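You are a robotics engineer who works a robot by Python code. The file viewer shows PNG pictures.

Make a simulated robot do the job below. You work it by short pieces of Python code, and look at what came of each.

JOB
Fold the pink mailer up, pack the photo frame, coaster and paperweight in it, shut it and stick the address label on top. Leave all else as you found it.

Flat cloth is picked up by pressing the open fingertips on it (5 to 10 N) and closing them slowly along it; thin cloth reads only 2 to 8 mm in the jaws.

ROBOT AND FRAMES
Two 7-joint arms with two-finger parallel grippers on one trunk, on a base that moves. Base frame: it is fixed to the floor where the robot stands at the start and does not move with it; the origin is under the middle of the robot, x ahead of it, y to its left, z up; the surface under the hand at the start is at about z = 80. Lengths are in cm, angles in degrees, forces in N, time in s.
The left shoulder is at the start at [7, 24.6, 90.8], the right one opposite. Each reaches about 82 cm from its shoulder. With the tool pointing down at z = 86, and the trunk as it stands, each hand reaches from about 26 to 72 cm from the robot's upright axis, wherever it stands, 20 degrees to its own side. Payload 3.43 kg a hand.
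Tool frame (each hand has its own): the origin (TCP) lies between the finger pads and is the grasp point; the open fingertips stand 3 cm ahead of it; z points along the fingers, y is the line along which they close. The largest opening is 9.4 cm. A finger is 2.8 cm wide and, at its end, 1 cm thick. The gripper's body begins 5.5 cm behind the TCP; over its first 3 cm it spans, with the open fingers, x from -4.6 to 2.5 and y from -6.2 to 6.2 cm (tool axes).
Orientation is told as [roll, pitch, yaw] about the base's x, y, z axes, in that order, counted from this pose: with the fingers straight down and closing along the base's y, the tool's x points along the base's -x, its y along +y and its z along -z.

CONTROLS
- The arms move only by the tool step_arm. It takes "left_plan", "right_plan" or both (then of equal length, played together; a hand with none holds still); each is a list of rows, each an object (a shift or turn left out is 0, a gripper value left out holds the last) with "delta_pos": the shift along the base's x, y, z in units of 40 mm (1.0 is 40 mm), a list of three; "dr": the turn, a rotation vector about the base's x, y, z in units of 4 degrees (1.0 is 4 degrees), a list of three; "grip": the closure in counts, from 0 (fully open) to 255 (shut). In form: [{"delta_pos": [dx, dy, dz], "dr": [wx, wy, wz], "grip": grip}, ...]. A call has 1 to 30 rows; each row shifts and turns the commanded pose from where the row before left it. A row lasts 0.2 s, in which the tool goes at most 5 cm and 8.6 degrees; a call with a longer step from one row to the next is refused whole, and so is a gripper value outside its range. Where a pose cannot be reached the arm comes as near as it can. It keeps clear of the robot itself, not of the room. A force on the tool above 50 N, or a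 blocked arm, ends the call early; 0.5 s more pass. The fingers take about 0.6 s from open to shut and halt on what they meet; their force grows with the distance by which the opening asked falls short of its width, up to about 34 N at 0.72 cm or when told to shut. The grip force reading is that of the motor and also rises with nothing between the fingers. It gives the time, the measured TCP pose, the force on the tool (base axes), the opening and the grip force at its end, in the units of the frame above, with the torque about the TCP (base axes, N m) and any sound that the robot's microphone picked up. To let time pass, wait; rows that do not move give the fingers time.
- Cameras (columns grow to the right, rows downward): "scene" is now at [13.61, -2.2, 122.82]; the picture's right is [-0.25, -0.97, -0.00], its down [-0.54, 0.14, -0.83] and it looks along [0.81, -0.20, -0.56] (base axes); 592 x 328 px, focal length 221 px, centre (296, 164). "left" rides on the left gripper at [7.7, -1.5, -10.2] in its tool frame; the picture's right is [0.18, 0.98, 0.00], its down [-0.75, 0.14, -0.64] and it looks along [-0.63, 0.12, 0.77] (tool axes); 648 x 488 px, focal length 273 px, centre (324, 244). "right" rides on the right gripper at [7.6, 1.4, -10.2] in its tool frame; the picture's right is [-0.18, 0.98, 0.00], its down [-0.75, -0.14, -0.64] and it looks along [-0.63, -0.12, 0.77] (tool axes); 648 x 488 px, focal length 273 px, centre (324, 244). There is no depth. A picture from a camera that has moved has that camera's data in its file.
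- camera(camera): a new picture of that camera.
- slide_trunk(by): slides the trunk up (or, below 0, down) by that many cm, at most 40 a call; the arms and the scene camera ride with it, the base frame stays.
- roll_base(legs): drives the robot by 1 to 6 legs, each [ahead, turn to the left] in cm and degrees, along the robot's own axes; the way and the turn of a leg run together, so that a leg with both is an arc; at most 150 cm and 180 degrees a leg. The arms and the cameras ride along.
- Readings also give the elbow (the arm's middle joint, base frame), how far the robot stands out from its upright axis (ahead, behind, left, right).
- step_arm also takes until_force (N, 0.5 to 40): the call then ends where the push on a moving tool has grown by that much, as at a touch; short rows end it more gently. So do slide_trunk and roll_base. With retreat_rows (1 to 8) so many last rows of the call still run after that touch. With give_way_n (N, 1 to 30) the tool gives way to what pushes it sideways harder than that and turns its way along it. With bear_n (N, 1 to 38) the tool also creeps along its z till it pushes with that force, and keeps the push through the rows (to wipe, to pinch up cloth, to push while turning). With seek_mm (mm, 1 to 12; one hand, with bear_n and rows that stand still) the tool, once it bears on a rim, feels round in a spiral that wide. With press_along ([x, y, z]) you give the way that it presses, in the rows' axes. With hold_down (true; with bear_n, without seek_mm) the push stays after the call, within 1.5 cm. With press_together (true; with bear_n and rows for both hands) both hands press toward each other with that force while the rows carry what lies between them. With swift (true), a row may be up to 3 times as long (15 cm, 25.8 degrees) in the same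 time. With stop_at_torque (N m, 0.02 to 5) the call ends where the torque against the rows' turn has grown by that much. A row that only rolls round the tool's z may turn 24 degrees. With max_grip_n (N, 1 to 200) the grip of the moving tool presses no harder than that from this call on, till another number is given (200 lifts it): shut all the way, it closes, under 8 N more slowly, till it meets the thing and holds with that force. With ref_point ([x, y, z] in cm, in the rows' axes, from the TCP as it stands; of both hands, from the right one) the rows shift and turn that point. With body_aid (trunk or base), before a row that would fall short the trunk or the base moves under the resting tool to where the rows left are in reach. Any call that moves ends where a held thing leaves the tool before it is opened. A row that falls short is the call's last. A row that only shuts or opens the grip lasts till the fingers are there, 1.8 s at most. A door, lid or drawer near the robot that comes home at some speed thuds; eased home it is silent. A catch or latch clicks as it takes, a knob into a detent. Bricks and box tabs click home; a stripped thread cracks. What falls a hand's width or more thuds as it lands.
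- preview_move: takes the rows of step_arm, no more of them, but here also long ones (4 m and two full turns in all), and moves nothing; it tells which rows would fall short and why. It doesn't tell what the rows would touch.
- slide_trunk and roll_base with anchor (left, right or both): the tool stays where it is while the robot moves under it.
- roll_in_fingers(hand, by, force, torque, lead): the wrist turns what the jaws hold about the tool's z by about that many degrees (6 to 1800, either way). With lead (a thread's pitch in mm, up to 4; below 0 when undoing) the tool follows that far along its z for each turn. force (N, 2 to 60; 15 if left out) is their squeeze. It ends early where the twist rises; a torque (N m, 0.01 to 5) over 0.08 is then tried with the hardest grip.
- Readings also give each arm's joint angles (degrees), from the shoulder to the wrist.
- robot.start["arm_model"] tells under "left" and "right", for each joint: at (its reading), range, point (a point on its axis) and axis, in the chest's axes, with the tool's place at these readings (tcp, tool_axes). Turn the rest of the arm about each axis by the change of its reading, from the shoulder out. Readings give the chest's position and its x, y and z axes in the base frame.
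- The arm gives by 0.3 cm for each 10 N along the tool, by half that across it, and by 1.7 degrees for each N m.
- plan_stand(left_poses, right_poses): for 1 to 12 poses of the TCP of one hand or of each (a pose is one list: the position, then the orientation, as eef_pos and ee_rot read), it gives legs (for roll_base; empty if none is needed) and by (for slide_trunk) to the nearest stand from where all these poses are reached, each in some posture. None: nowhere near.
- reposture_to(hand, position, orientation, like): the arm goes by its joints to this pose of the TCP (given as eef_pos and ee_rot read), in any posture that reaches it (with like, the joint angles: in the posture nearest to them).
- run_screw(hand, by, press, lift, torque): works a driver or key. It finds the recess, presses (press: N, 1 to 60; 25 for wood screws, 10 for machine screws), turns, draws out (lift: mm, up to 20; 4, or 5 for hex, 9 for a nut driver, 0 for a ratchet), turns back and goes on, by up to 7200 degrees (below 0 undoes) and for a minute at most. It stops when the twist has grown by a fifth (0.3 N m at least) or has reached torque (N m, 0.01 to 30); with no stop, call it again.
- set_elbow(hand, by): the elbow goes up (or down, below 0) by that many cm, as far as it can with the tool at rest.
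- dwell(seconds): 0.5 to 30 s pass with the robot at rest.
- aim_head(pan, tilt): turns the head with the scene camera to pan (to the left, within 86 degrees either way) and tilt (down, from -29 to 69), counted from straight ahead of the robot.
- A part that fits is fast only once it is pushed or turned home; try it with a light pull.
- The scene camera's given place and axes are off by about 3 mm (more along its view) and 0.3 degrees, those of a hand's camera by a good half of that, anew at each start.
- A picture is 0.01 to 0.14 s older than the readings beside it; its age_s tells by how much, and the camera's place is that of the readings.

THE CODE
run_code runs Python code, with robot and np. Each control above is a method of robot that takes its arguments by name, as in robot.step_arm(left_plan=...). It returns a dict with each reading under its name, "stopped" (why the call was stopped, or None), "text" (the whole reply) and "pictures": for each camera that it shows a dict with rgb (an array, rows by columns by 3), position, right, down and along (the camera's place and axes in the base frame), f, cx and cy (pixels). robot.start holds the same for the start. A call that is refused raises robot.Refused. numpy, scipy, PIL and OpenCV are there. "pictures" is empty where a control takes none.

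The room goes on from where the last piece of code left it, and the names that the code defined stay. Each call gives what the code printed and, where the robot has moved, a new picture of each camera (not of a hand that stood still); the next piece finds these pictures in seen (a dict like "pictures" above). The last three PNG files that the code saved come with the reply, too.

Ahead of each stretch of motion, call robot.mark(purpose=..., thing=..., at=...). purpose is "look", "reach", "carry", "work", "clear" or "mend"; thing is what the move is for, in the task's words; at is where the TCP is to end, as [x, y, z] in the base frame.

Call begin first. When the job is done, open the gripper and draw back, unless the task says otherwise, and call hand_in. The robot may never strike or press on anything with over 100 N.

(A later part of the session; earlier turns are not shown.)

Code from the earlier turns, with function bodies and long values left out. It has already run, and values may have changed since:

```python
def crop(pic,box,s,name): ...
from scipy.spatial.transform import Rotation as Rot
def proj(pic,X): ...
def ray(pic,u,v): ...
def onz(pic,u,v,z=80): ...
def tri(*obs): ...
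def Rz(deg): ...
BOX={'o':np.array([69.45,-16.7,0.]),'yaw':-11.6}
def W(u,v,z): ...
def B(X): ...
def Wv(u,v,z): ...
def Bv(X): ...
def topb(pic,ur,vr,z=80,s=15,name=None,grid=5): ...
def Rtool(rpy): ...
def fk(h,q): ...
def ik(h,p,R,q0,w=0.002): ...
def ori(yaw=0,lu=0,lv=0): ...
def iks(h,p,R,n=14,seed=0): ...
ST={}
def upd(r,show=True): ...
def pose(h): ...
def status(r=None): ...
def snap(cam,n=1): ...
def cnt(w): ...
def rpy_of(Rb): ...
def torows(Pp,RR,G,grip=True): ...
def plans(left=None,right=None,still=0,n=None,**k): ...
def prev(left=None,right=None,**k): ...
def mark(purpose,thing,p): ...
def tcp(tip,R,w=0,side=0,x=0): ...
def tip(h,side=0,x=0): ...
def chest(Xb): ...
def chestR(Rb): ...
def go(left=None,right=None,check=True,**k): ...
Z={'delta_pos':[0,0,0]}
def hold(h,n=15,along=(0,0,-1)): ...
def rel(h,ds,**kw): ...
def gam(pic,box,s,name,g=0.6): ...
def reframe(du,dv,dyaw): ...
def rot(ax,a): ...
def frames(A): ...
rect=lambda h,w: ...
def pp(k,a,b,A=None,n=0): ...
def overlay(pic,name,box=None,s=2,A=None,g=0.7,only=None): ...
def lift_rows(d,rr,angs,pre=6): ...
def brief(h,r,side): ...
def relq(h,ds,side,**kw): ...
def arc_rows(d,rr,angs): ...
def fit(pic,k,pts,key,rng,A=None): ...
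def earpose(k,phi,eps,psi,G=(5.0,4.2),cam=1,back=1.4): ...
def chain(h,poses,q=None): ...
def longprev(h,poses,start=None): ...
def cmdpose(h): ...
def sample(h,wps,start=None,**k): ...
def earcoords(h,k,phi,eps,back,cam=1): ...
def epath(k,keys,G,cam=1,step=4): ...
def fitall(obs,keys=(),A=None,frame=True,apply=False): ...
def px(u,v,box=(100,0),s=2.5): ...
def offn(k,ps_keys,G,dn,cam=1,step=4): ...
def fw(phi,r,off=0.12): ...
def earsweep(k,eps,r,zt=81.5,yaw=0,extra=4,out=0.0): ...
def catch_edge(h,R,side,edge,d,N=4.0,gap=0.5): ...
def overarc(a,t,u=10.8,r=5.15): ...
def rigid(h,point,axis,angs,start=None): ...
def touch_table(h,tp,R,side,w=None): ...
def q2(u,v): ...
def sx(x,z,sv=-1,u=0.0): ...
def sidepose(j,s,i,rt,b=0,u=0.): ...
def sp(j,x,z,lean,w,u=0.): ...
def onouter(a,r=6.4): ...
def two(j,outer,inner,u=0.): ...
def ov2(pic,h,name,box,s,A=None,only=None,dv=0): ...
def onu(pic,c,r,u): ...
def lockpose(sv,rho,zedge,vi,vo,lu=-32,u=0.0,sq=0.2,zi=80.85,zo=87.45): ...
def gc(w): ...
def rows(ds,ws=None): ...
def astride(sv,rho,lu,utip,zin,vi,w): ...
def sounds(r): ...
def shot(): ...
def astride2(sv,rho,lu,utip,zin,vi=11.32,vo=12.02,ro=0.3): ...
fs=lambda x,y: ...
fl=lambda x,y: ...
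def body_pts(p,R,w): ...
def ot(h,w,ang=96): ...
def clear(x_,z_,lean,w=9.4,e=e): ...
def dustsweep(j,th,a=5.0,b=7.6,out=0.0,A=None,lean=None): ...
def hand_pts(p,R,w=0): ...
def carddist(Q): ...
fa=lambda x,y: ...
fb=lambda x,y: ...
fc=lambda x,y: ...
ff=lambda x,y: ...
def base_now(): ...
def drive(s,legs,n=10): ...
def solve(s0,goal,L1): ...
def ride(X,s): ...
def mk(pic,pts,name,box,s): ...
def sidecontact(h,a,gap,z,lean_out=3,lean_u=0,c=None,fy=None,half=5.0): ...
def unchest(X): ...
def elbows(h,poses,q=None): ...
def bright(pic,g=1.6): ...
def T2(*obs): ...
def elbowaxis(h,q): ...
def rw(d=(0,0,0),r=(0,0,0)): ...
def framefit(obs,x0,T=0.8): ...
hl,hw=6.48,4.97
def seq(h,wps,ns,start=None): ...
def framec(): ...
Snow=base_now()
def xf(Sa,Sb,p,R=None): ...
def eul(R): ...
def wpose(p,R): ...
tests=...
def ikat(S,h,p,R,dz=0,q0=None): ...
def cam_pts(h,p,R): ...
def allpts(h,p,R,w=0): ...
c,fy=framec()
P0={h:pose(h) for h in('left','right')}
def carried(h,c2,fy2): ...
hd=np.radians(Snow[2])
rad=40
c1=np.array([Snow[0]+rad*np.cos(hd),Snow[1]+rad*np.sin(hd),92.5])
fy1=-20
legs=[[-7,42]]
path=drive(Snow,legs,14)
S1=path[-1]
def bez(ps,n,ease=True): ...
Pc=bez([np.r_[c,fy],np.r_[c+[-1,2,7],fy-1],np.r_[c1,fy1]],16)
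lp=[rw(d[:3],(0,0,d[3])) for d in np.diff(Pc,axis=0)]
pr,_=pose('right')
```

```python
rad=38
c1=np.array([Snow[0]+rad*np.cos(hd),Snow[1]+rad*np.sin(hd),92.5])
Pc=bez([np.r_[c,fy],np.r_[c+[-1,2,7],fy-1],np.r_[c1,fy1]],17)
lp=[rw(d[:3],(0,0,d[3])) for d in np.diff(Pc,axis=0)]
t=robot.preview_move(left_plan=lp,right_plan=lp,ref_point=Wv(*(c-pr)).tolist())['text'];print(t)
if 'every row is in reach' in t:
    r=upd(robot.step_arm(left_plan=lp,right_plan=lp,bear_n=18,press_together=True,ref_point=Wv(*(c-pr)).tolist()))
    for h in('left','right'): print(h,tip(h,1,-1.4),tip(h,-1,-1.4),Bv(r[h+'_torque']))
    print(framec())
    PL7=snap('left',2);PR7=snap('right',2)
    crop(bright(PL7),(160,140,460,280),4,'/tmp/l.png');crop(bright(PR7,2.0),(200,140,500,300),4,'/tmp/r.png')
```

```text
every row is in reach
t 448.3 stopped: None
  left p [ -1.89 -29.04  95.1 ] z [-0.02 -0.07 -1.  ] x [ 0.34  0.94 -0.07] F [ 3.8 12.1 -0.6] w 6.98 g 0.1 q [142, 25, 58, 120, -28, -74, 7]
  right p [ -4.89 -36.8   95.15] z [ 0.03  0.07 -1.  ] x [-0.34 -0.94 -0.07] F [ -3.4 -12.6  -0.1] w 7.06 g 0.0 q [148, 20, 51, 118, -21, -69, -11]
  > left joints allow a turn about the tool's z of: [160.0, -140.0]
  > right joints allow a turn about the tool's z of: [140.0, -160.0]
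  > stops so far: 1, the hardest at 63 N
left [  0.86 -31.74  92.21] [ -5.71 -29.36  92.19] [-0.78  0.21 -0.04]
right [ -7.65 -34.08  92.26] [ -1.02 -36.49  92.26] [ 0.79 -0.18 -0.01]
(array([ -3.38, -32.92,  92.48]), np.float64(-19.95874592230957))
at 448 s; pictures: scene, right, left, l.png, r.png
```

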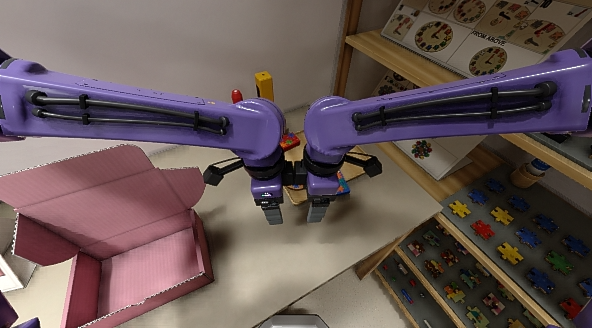

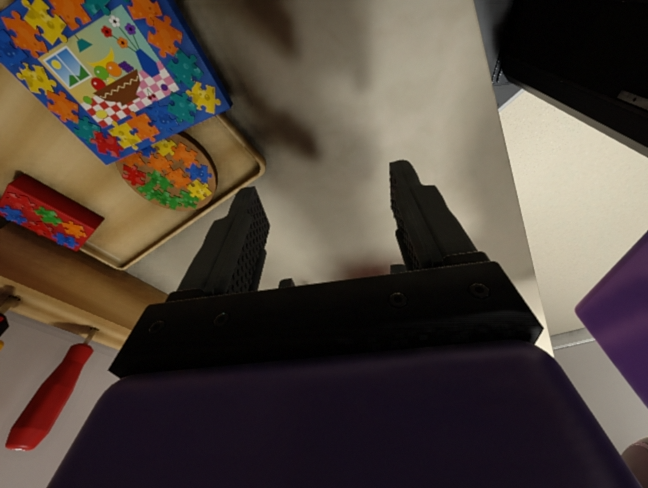

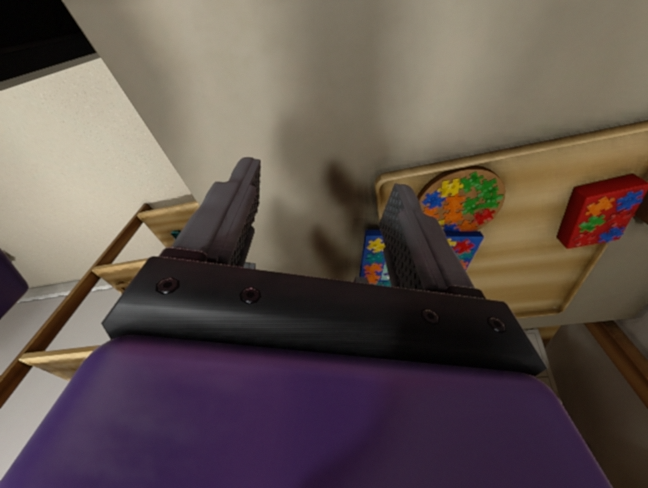

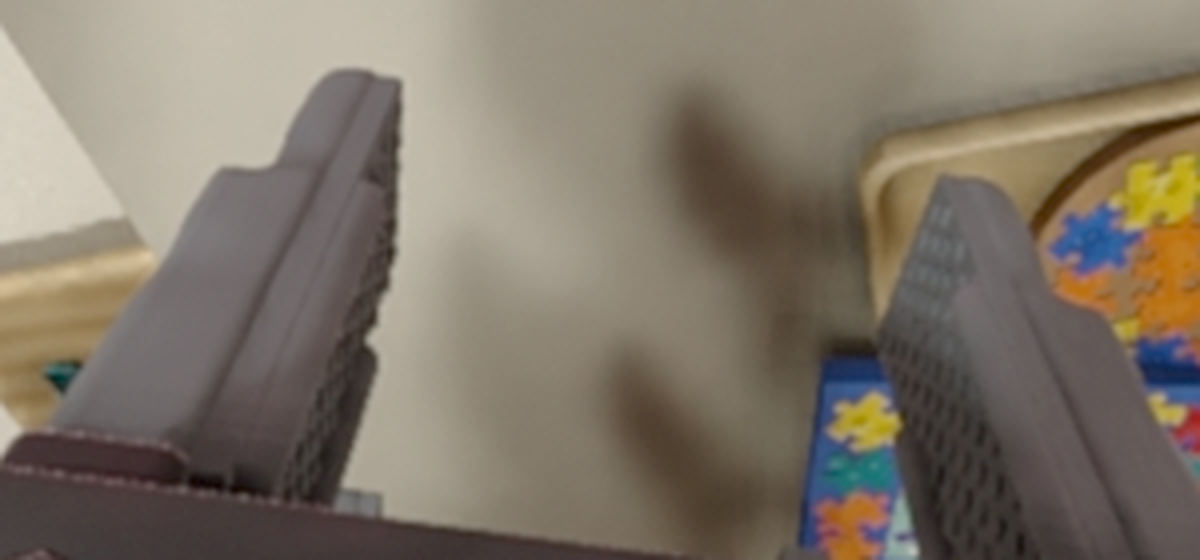

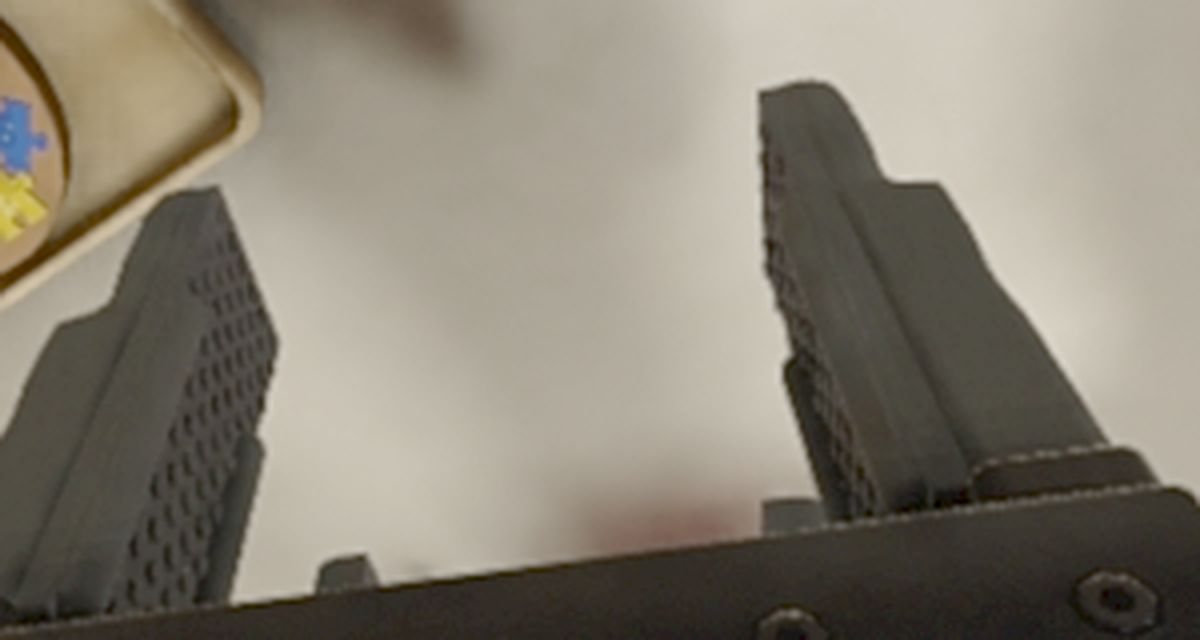

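```python
print(r['text'])
PL7=snap('left',3);PR7=snap('right',3);PS7=snap('scene',4)
crop(bright(PR7),(0,0,300,280),4,'/tmp/r.png');crop(bright(PL7),(330,130,648,330),4,'/tmp/l.png')
topb(bright(PR7),(-4,30),(-62,-32),z=81.4,s=28,name='/tmp/t.png',grid=2)
```

```text
t: 448.3
left_eef_pos: [61.76, -42.78, 95.1]
left_ee_rot: [0.2, -3.9, -125.3]
left_contact_force: [6.9, 10.6, -0.6]
left_torque: [-0.7, 0.41, -0.04]
left_gripper_width: 6.98
left_finger_force: 0.1
left_joint angles: [141.8, 25.4, 57.5, 119.6, -28.3, -74.4, 6.9]
left_elbow: [71.78, -11.55, 125.6]
right_eef_pos: [56.81, -49.47, 95.15]
right_ee_rot: [0.0, -4.2, 54.6]
right_contact_force: [-6.6, -11.3, -0.1]
right_torque: [0.71, -0.38, -0.01]
right_gripper_width: 7.06
right_finger_force: 0.0
right_joint angles: [147.9, 20.0, 51.1, 117.8, -21.2, -68.7, -11.1]
right_elbow: [27.81, -62.12, 127.43]
left joints allow a turn about the tool's z of: [160.0, -140.0]
right joints allow a turn about the tool's z of: [140.0, -160.0]
trunk travel left (down, up): [-63.1, 20.9]
robot x, y, heading: [30.36, -22.18, -39.7]
stands out: [43.4, 27.2, 42.0, 39.5]
chest position: [30.47, -22.34, 105.06]
chest axes: [[0.7677, -0.6408, -0.0003], [0.6408, 0.7677, 0.0001], [0.0001, -0.0002, 1.0]]
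head pan, tilt: [0.0, 49.9]
stops so far: 1, the hardest at 63 N
at 448 s; pictures: r.png, l.png, t.png
```

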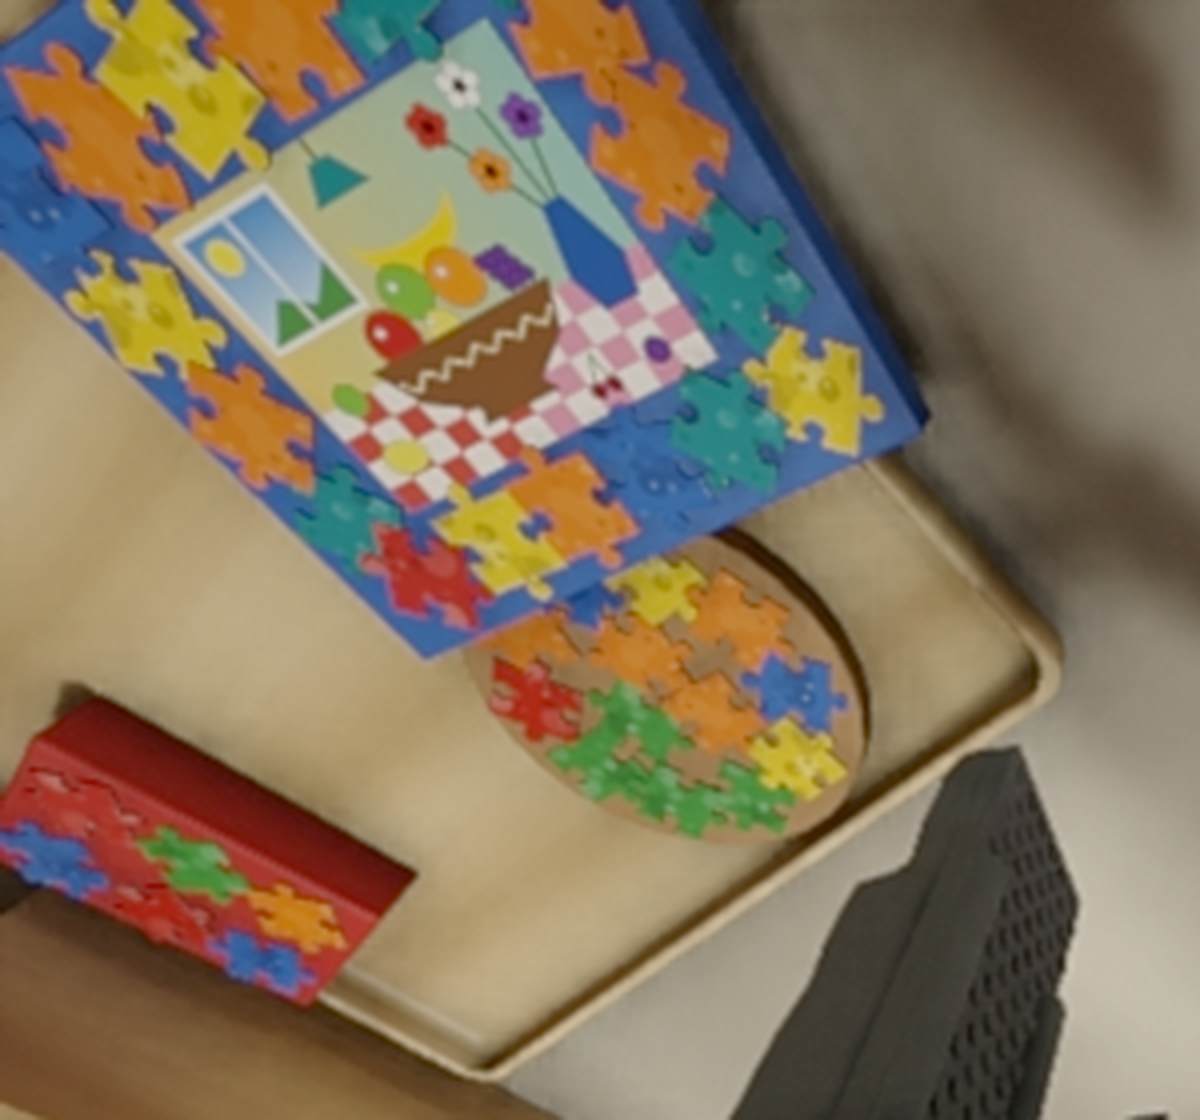

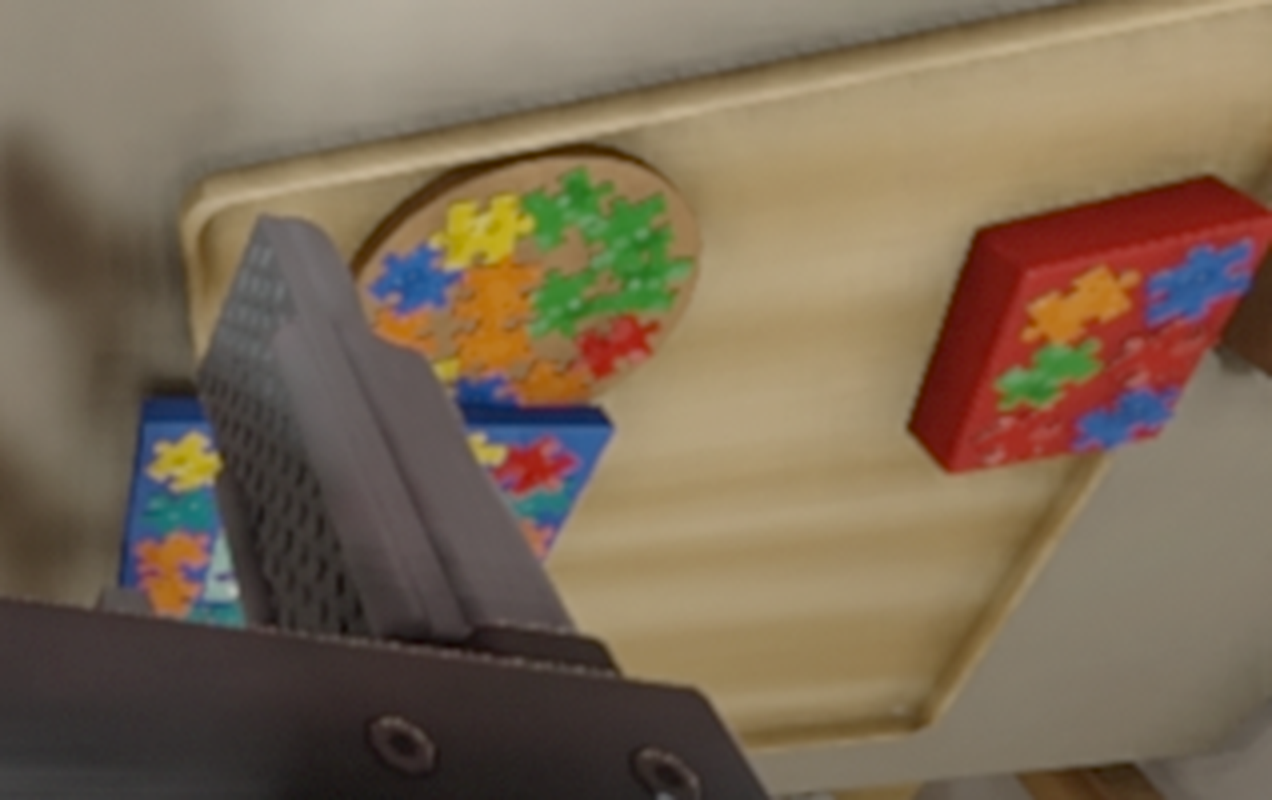

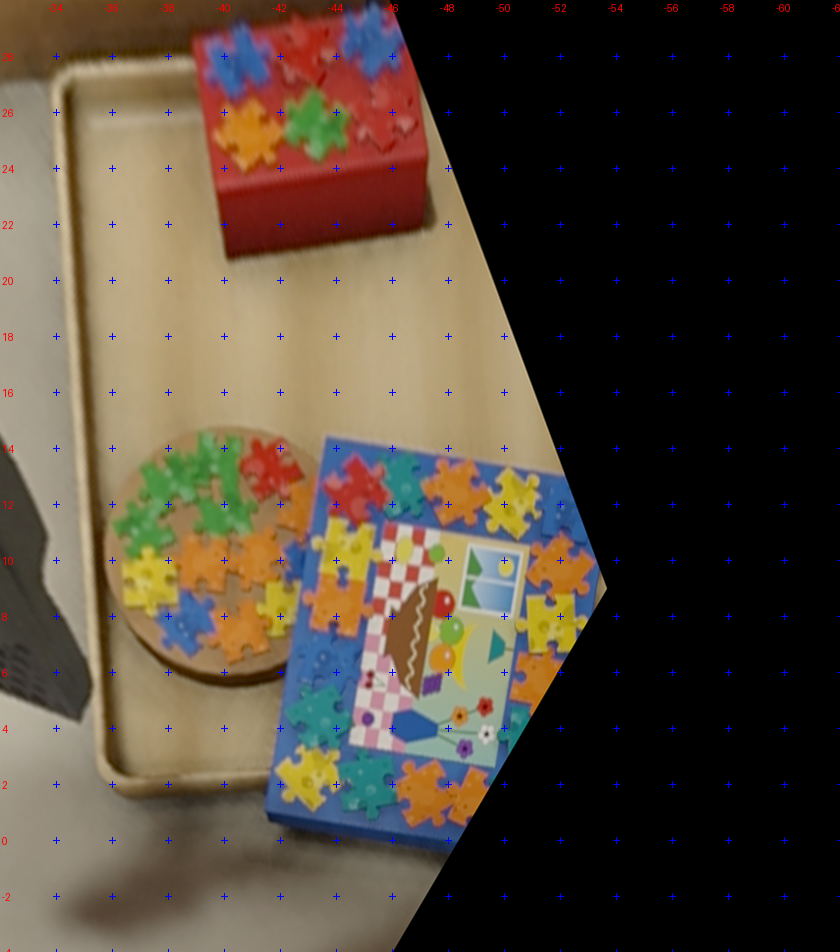

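```python
print('FL',T2((PR7,427/4,659/4),(PL7,330+613/4,130+428/4)))
print('NL',T2((PR7,920/4,432/4),(PL7,330+143/4,130+421/4)))
o5=[(PR7,(hl,hw,0),(427/4,659/4)),(PR7,(-hl,hw,0),(920/4,432/4)),(PL7,(hl,hw,0),(330+613/4,130+428/4)),(PL7,(-hl,hw,0),(330+143/4,130+421/4)),
    (PR7,((hl,hw,0),(hl,-hw,0)),(0,250/4)),(PR7,((-hl,hw,0),(-hl,-hw,0)),(660/4,0)),(PR7,((hl,-hw,0),(-hl,-hw,0)),(70/4,0)),(PR7,((hl,-hw,0),(-hl,-hw,0)),(0,48/4))]
x5=framefit(o5,[6.8,-47.5,82,0,0,-9])
crop(bright(PS7),(270,120,390,220),8,'/tmp/s.png')
```

```text
FL (array([ 13.56, -43.64,  82.16]), [[0.3, -0.1], [0.2, 0.1]])
NL (array([  0.77, -41.54,  82.03]), [[0.6, -0.2], [0.4, 0.2]])
[  6.35 -47.53  82.25  -1.76  -0.14  -9.56] [-0.1 -0.9  0.2 -0.1 -0.   0.2  0.6  0.6  0.5 -0.4 -0.  -0.5]
at 448 s; pictures: s.png
```

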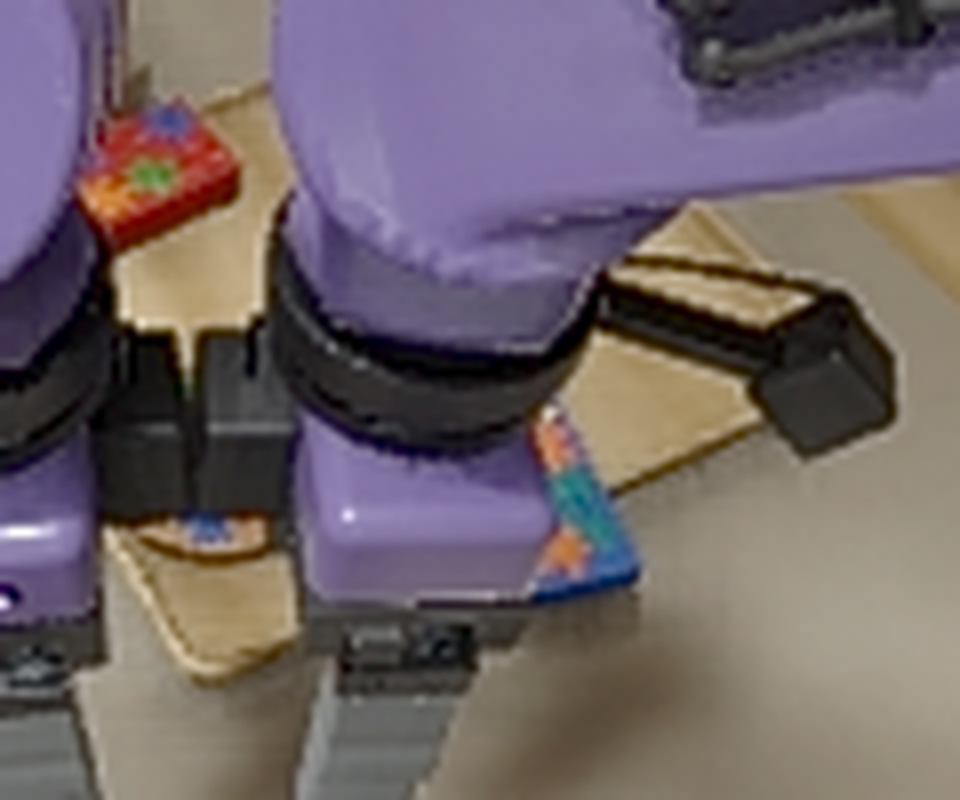

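```python
FC=np.array([6.35,-47.53,81.8]);FY=-9.5
pl,Rl=pose('left');pr,Rr=pose('right');n_=np.array([0.342,0.94,0])
La=sidecontact('left',0,1.2,84.3,3.8,0);Ra=sidecontact('right',0,1.2,84.3,3.8,0)
wl=[(pl+1.6*n_,Rl,7.0),(La[0]+[-1.0,1.0,3.0],La[1],7.0),(La[0],La[1],7.0)]
wr=[(pr-2.4*n_,Rr,7.0),(Ra[0]+[-1.0,1.0,3.0],Ra[1],7.0),(Ra[0],Ra[1],7.0)]
lp,gl=seq('left',wl,[2,7,2],start=pose('left'));rp,gr=seq('right',wr,[2,7,2],start=pose('right'))
t=robot.preview_move(left_plan=lp,right_plan=rp)['text'];print(t)
if 'every row is in reach' in t:
    mark('mend','photo frame',Ra[0])
    r=upd(robot.step_arm(left_plan=lp,right_plan=rp))
    print(La[0],Ra[0])
    for h in('left','right'): print(h,tip(h,1,-1.4),tip(h,-1,-1.4),Bv(r[h+'_torque']))
    PL8=snap('left',3);PR8=snap('right',3)
    crop(bright(PL8),(150,60,500,280),3.4,'/tmp/l.png');crop(bright(PR8,2.0),(180,100,500,300),3.6,'/tmp/r.png')
```

```text
every row is in reach
t 451.1 stopped: None
  left p [  7.49 -40.17  87.33] z [-0.01 -0.04 -1.  ] x [ 0.17  0.99 -0.04] F [-0.9  0.9 -0.7] w 6.98 g 0.0 q [122, 4, 53, 84, -29, -74, 5]
  right p [  5.26 -54.92  87.23] z [ 0.01  0.04 -1.  ] x [-0.16 -0.99 -0.04] F [ 0.4 -0.6 -0.2] w 7.06 g 0.1 q [126, 27, 42, 91, -32, -75, -43]
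  > left joints allow a turn about the tool's z of: [230.0, -130.0]
  > right joints allow a turn about the tool's z of: [240.0, -150.0]
  > stops so far: 1, the hardest at 63 N
[  7.64 -39.84  87.2 ] [  5.06 -55.22  87.2 ]
left [ 10.67 -42.24  84.37] [  3.78 -41.09  84.41] [-0.04 -0.01  0.  ]
right [  2.03 -52.85  84.29] [  8.99 -53.99  84.29] [-0.01  0.02  0.03]
at 451 s; pictures: scene, right, left, l.png, r.png
```

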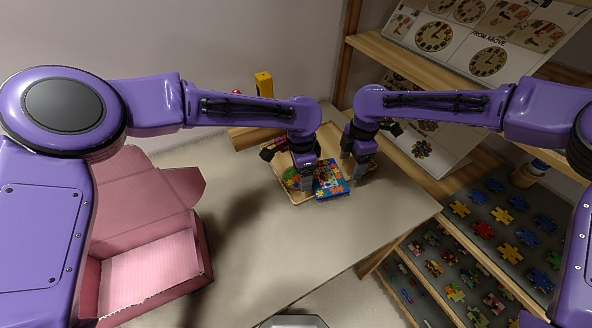

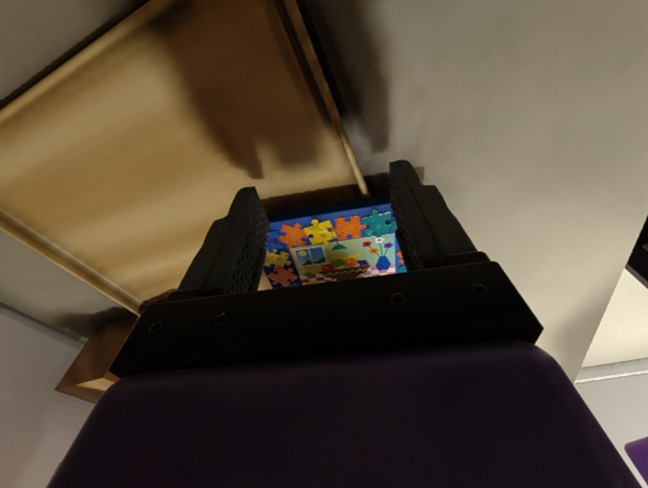

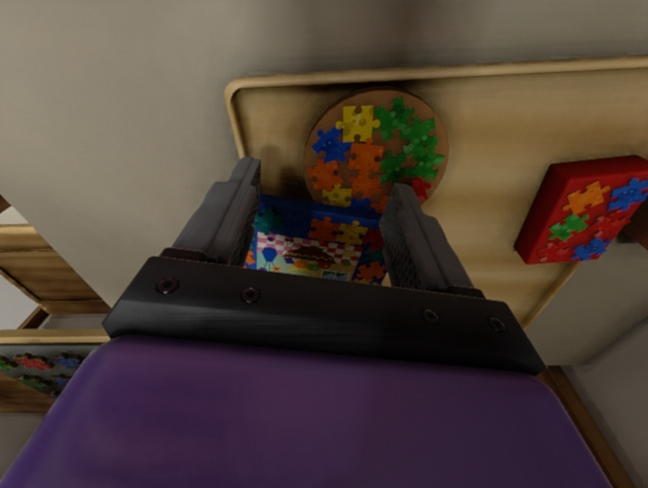

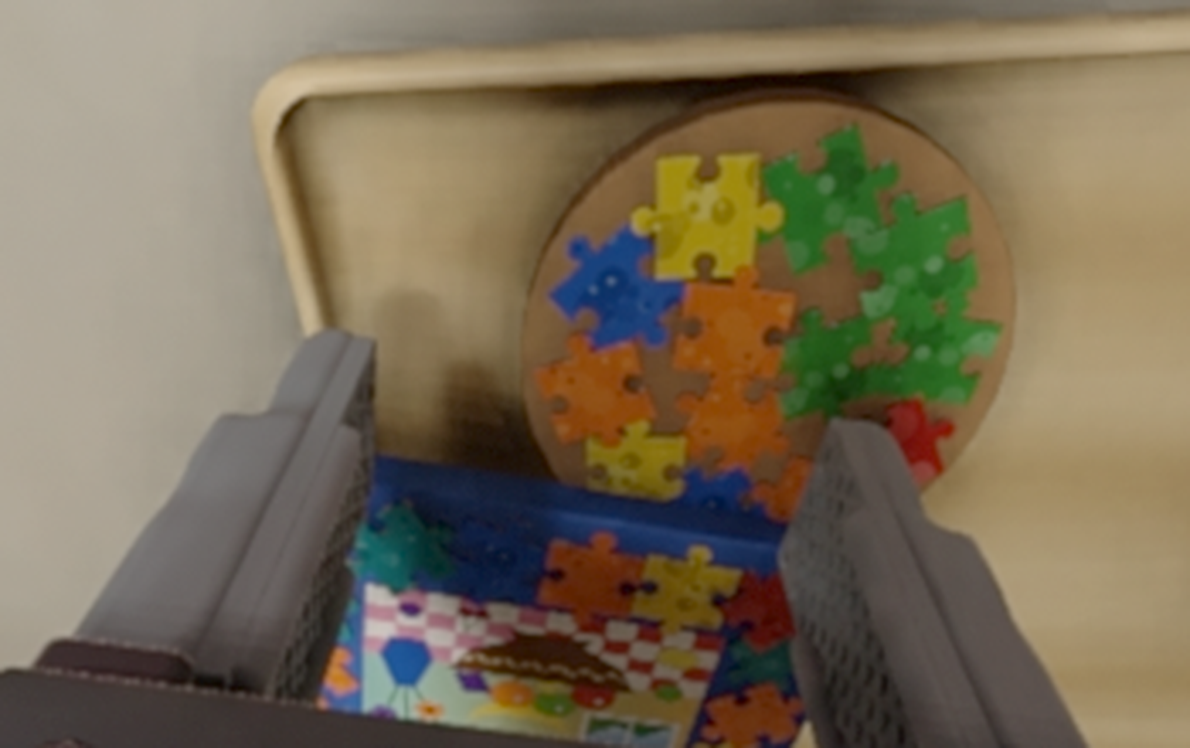

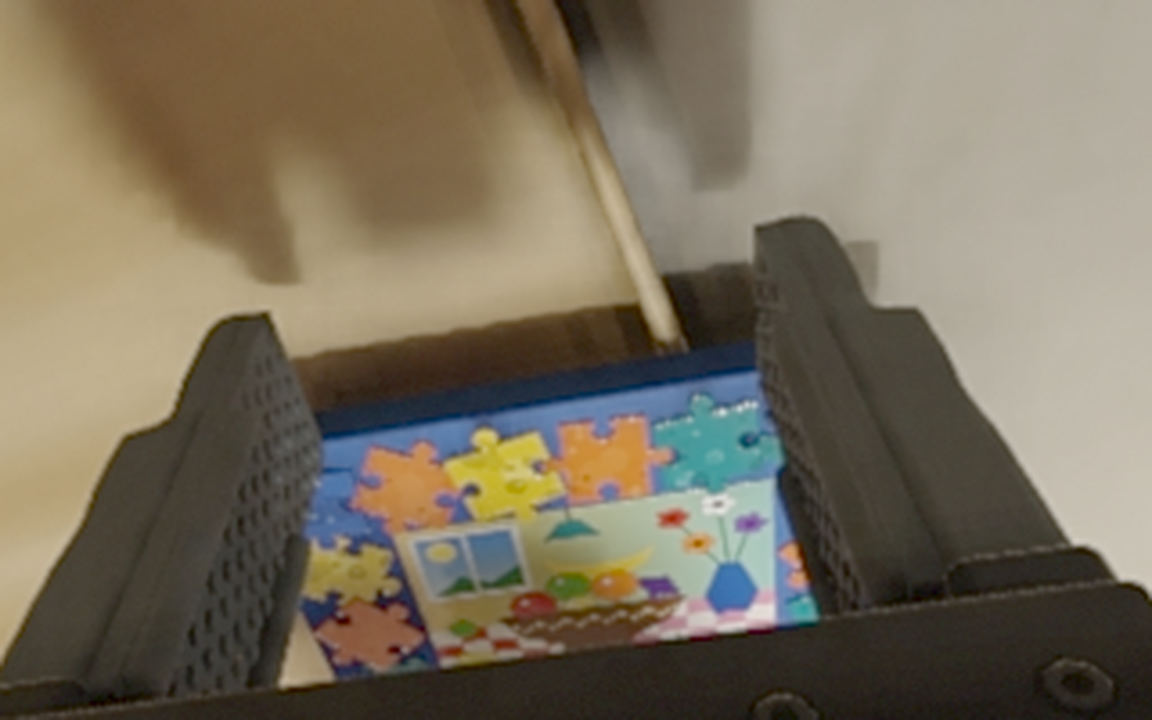

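```python
ea=Rz(FY)@[1,0,0];en=Rz(FY)@[0,1,0]
for z in(82.0,82.2):
    for pic,x,y in[(PL8,150+380/3.4,60+497/3.4),(PL8,150+780/3.4,60+555/3.4),(PR8,180+325/3.6,100+436/3.6),(PR8,180+755/3.6,100+371/3.6)]:
        q=B(onz(pic,x,y,z))-FC;print(z,round(q@ea,2),round(q@en,2))
La=sidecontact('left',0,0.45,82.6,2.6,0);Ra=sidecontact('right',0,0.5,82.6,2.6,0)
pa=plans([La],[Ra],n=2)
d=[(0,0,-0.25)]*6
r=upd(robot.step_arm(left_plan=pa['left_plan']+rows(d),right_plan=pa['right_plan']+rows(d),until_force=3))
for h in('left','right'): print(h,tip(h,1,-1.4),tip(h,-1,-1.4),Bv(r[h+'_torque']))
```

```text
82.0 -3.64 4.69
82.0 4.43 4.82
82.0 4.31 -4.73
82.0 -3.88 -4.73
82.2 -3.61 4.83
82.2 4.35 4.96
82.2 4.23 -4.87
82.2 -3.85 -4.87
t 453.5 stopped: stopped in row 8 (left hand): the force on the tool changed by as much as was asked; the commanded pose now lies on the row's line, as far along as the tool got
  left p [  7.62 -40.58  84.63] z [-0.   -0.04 -1.  ] x [ 0.17  0.99 -0.04] F [-0.4 -0.5  0.5] w 6.98 g 0.3 q [120, 3, 51, 83, -32, -70, 4]
  right p [  5.22 -54.5   84.6 ] z [ 0.01  0.05 -1.  ] x [-0.16 -0.99 -0.05] F [-0.1 -0.8 -0.6] w 7.06 g 0.1 q [123, 27, 42, 91, -35, -72, -43]
  > left joints allow a turn about the tool's z of: [200.0, -130.0]
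  > right joints allow a turn about the tool's z of: [250.0, -150.0]
  > stops so far: 1, the hardest at 63 N
  > stopped in row 8 (left hand): the force on the tool changed by as much as was asked; the commanded pose now lies on the row's line, as far along as the tool got
left [ 10.83 -42.67  81.71] [  3.94 -41.51  81.68] [-0.01 -0.01 -0.02]
right [  2.   -52.41  81.65] [  8.97 -53.55  81.69] [-0.   -0.03 -0.01]
at 454 s; pictures: scene, right, left
```

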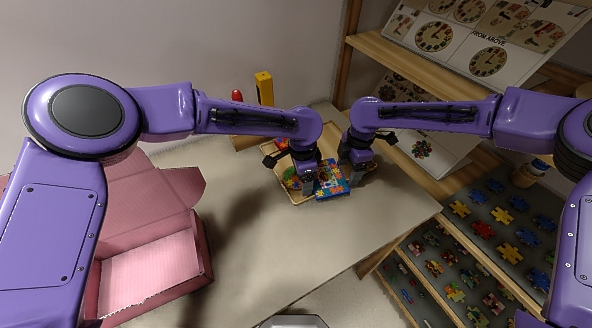

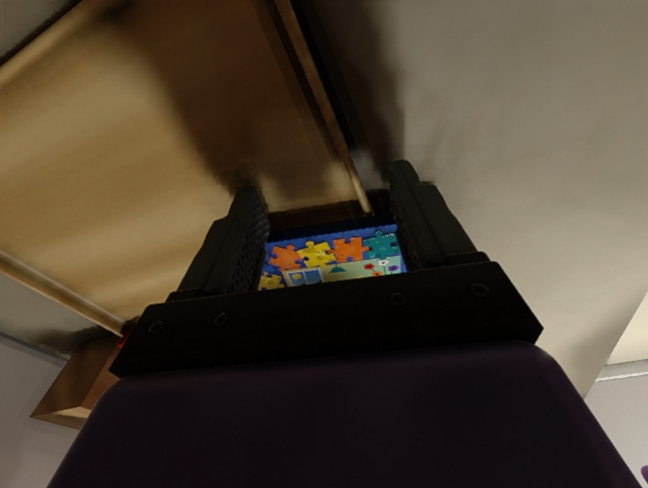

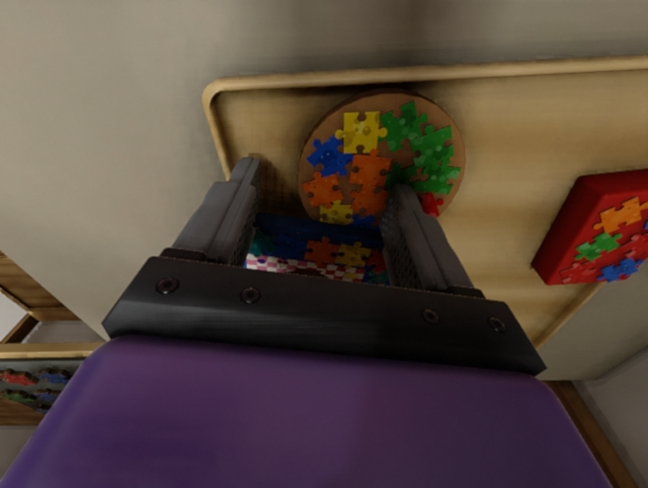

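```python
rl=1.2*ea*-1;rr_=1.0*ea
r=upd(robot.step_arm(left_plan=[rw((0,0,-0.04),rl)],right_plan=[rw((0,0,-0.22),rr_)]),False)
for h in('left','right'): print(h,pose(h)[1][:,2],tip(h,1,-1.4),tip(h,-1,-1.4),Bv(r[h+'_contact_force']))
pr,_=pose('right');PRE={h:pose(h) for h in('left','right')}
r=upd(robot.step_arm(left_plan=[Z]*7,right_plan=[Z]*7,bear_n=26,press_together=True,ref_point=Wv(*(FC-pr)).tolist()))
for h in('left','right'): print(h,tip(h,1,-1.4),tip(h,-1,-1.4),Bv(r[h+'_torque']))
PL9=snap('left',3);PR9=snap('right',3)
crop(bright(PL9),(160,140,460,280),4,'/tmp/l.png');crop(bright(PR9,2.0),(200,140,500,300),4,'/tmp/r.png')
```

```text
left [-0.01 -0.06 -1.  ] [ 10.79 -42.73  81.77] [  3.93 -41.59  81.76] [-0.01  0.41  1.6 ]
right [ 0.01  0.07 -1.  ] [  2.08 -52.28  81.55] [  9.05 -53.42  81.57] [-0.18 -0.47  1.4 ]
t 455.7 stopped: None
  left p [  7.64 -41.14  84.69] z [ 0.   -0.04 -1.  ] x [ 0.17  0.99 -0.03] F [ 3.4 26.7  3.5] w 6.95 g 0.1 q [119, 1, 51, 82, -31, -71, 4]
  right p [  5.36 -53.95  84.38] z [ 0.01  0.04 -1.  ] x [-0.17 -0.99 -0.04] F [ -3.3 -26.4  -0.2] w 7.06 g 0.1 q [123, 26, 42, 91, -35, -71, -42]
  > left_mean force: [7.87, 17.86, 3.11]
  > right_mean force: [-7.66, -17.13, 0.29]
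  > left joints allow a turn about the tool's z of: [200.0, -130.0]
  > right joints allow a turn about the tool's z of: [240.0, -150.0]
  > stops so far: 1, the hardest at 63 N
left [ 10.84 -43.2   81.77] [  3.99 -42.06  81.72] [ 0.76 -0.25 -0.04]
right [  2.13 -51.88  81.43] [  9.09 -53.05  81.43] [-0.75  0.09 -0.02]
at 456 s; pictures: scene, right, left, l.png, r.png
```

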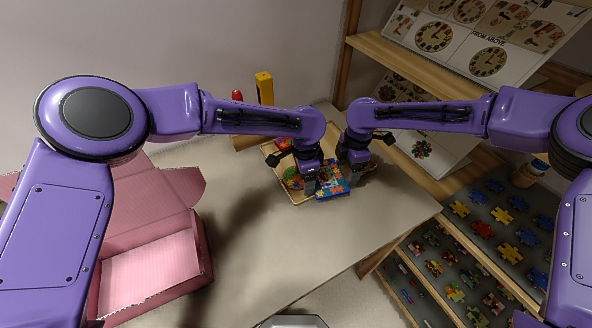

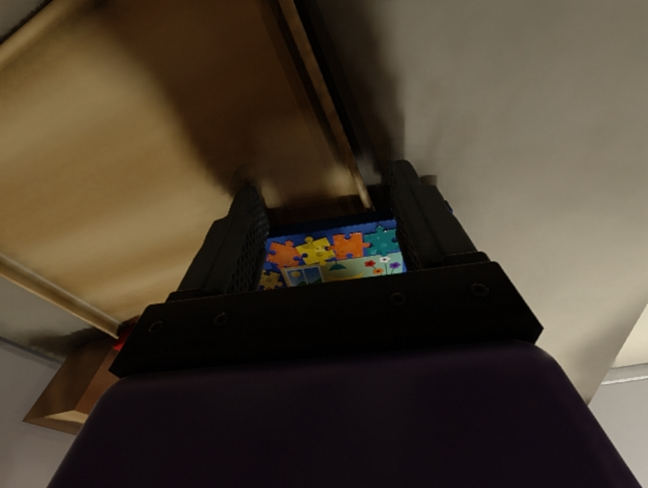

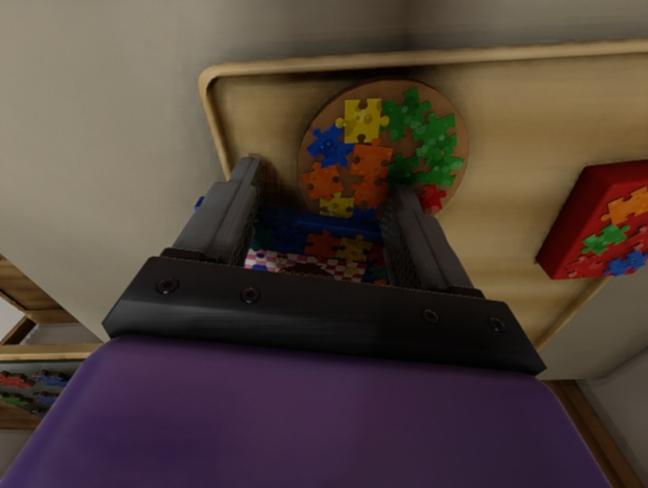

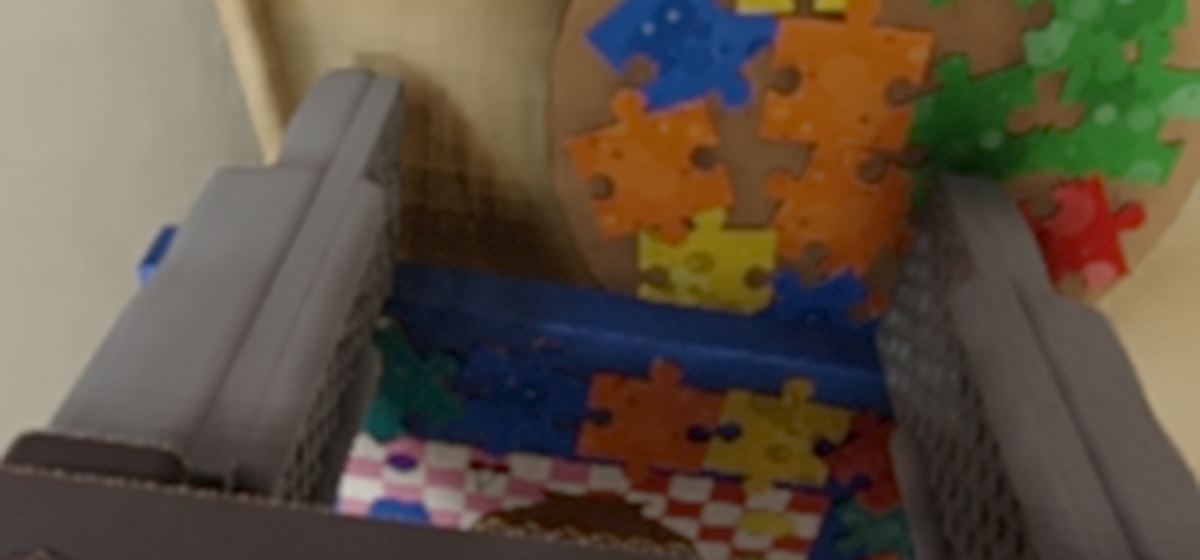

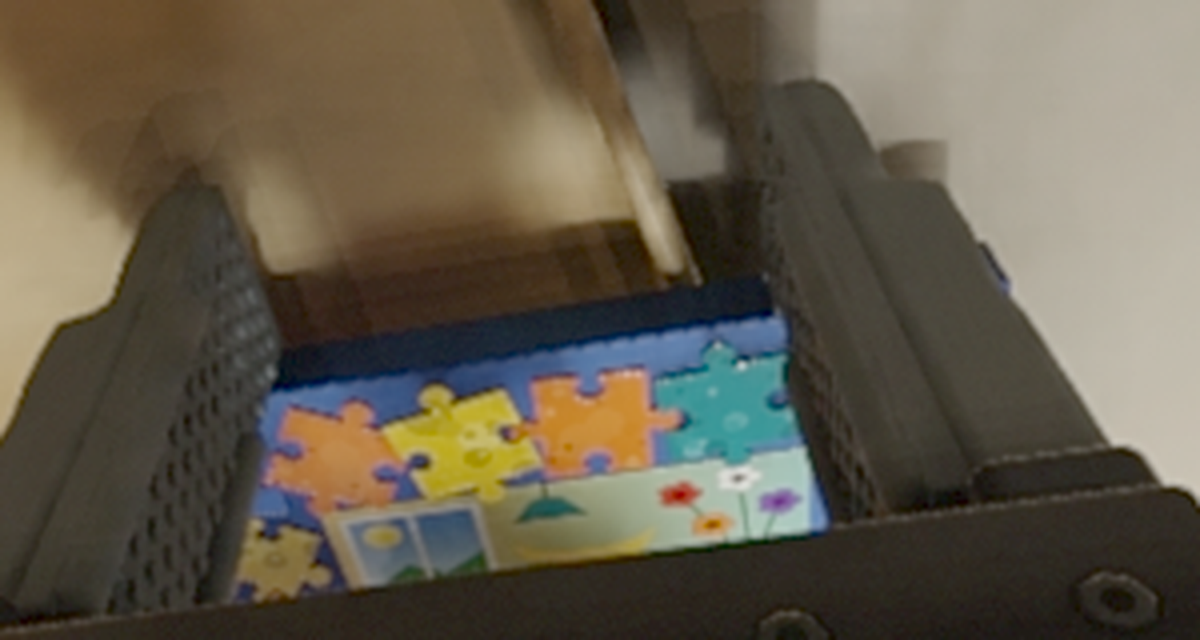

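```python
c,fy=framec();P0={h:pose(h) for h in('left','right')};pr=P0['right'][0];print(c,fy)
c1=np.array([Snow[0],Snow[1],0])+Rz(Snow[2])@[38.5,-4.5,0]+[0,0,c[2]+2.6];fy1=fy-14
Pc=bez([np.r_[c,fy],np.r_[c+[0,0,3.2],fy],np.r_[c+[-2.5,2,3.0],fy-3],np.r_[c1,fy1]],28,ease=False)
# even speed with soft ends
s=np.r_[0,np.cumsum(np.linalg.norm(np.diff(Pc[:,:3],axis=0),axis=1))]
v_=np.minimum(1,np.minimum(np.arange(1,29),np.arange(28,0,-1))/4.);t_=np.r_[0,np.cumsum(v_)]/v_.sum()*s[-1]
Pc=np.stack([np.interp(t_,s,Pc[:,i]) for i in range(4)],1)
print(Pc[::4].round(1),np.linalg.norm(np.diff(Pc[:,:3],axis=0),axis=1).max())
lp=[rw(d[:3],(0,0,d[3])) for d in np.diff(Pc,axis=0)]
legs=[[-7,44]];path=drive(Snow,legs,11)
for S in path:
    out=[]
    for h in('left','right'):
        p,R=xf(Snow,S,*carried(h,c1+[0,0,7.5],fy1));Q=allpts(h,p,R,7);m=Q[Q[:,1]>-20]
        out+=[h,p.round(1),m[:,0].max().round(1) if len(m) else None]
    print(S.round(1),out)
t=robot.preview_move(left_plan=lp,right_plan=lp,ref_point=Wv(*(c-pr)).tolist())['text'];print(t)
if 'every row is in reach' in t:
    mark('carry','photo frame',np.array([0.5,-7.5,83.4]))
    r=upd(robot.step_arm(left_plan=lp,right_plan=lp,bear_n=26,press_together=True,ref_point=Wv(*(c-pr)).tolist()))
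    for h in('left','right'): print(h,tip(h,1,-1.4),tip(h,-1,-1.4),Bv(r[h+'_torque']))
    print(framec())
    PL10=snap('left',2);PR10=snap('right',2)
    crop(bright(PL10),(160,140,460,280),4,'/tmp/l.png');crop(bright(PR10,2.0),(200,140,500,300),4,'/tmp/r.png')
```

```text
[  6.51 -47.55  81.84] -9.5082985271027
[[  6.5 -47.5  81.8  -9.5]
 [  6.2 -47.3  83.4  -9.9]
 [  4.4 -45.7  84.4 -12.1]
 [  2.5 -44.   84.6 -14.6]
 [  0.6 -42.2  84.6 -17. ]
 [ -1.3 -40.4  84.6 -19.5]
 [ -3.2 -38.6  84.5 -22. ]
 [ -4.4 -37.5  84.4 -23.5]] 0.654532671601346
[-37.6 -17.5 -24.3] ['left', array([ -1.7, -31.5,  94.8]), None, 'right', array([ -7.1, -43.4,  94.5]), None]
[-38.2 -17.3 -20.3] ['left', array([ -1.4, -28.7,  94.8]), np.float64(2.9), 'right', array([ -5.9, -41. ,  94.5]), None]
[-38.8 -17.1 -16.3] ['left', array([ -1.3, -26. ,  94.8]), np.float64(2.3), 'right', array([ -5. , -38.4,  94.5]), None]
[-39.4 -16.9 -12.3] ['left', array([ -1.4, -23.2,  94.8]), np.float64(3.0), 'right', array([ -4.2, -35.9,  94.5]), None]
[-40.1 -16.8  -8.3] ['left', array([ -1.7, -20.4,  94.8]), np.float64(5.0), 'right', array([ -3.5, -33.3,  94.5]), None]
[-40.7 -16.7  -4.3] ['left', array([ -2.2, -17.6,  94.8]), np.float64(4.3), 'right', array([ -3.1, -30.6,  94.5]), None]
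[-41.3 -16.7  -0.3] ['left', array([ -2.9, -14.9,  94.8]), np.float64(3.5), 'right', array([ -2.9, -27.9,  94.5]), None]
[-42.  -16.7   3.7] ['left', array([ -3.7, -12.2,  94.8]), np.float64(3.0), 'right', array([ -2.8, -25.2,  94.5]), None]
[-42.6 -16.8   7.7] ['left', array([-4.7, -9.7, 94.8]), np.float64(2.2), 'right', array([ -3. , -22.5,  94.5]), np.float64(3.1)]
[-43.2 -16.9  11.7] ['left', array([-6. , -7.1, 94.8]), np.float64(1.2), 'right', array([ -3.3, -19.9,  94.5]), np.float64(3.1)]
[-43.8 -17.   15.7] ['left', array([-7.4, -4.7, 94.8]), np.float64(0.0), 'right', array([ -3.8, -17.2,  94.5]), np.float64(3.3)]
[-44.5 -17.2  19.7] ['left', array([-8.9, -2.4, 94.8]), np.float64(-1.4), 'right', array([ -4.5, -14.6,  94.5]), np.float64(2.7)]
every row is in reach
t 461.9 stopped: None
  left p [ -2.22 -31.36  87.12] z [-0.01 -0.04 -1.  ] x [ 0.39  0.92 -0.04] F [ 9.7 25.3  0.1] w 6.95 g 0.0 q [135, 14, 52, 117, -37, -61, 3]
  right p [ -7.22 -43.31  86.86] z [ 0.02  0.03 -1.  ] x [-0.4  -0.92 -0.03] F [-10.4 -23.5  -0.3] w 7.06 g 0.1 q [145, 24, 38, 126, -37, -56, -13]
  > left joints allow a turn about the tool's z of: [230.0, -180.0]
  > right joints allow a turn about the tool's z of: [200.0, -190.0]
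  > stops so far: 1, the hardest at 63 N
left [  0.38 -34.13  84.18] [ -6.01 -31.39  84.17] [ 0.73 -0.28 -0.04]
right [ -9.87 -40.53  83.9 ] [ -3.38 -43.33  83.92] [-0.68  0.27 -0.07]
(array([ -4.72, -37.34,  84.29]), np.float64(-23.265470582920617))
at 462 s; pictures: scene, right, left, l.png, r.png
```

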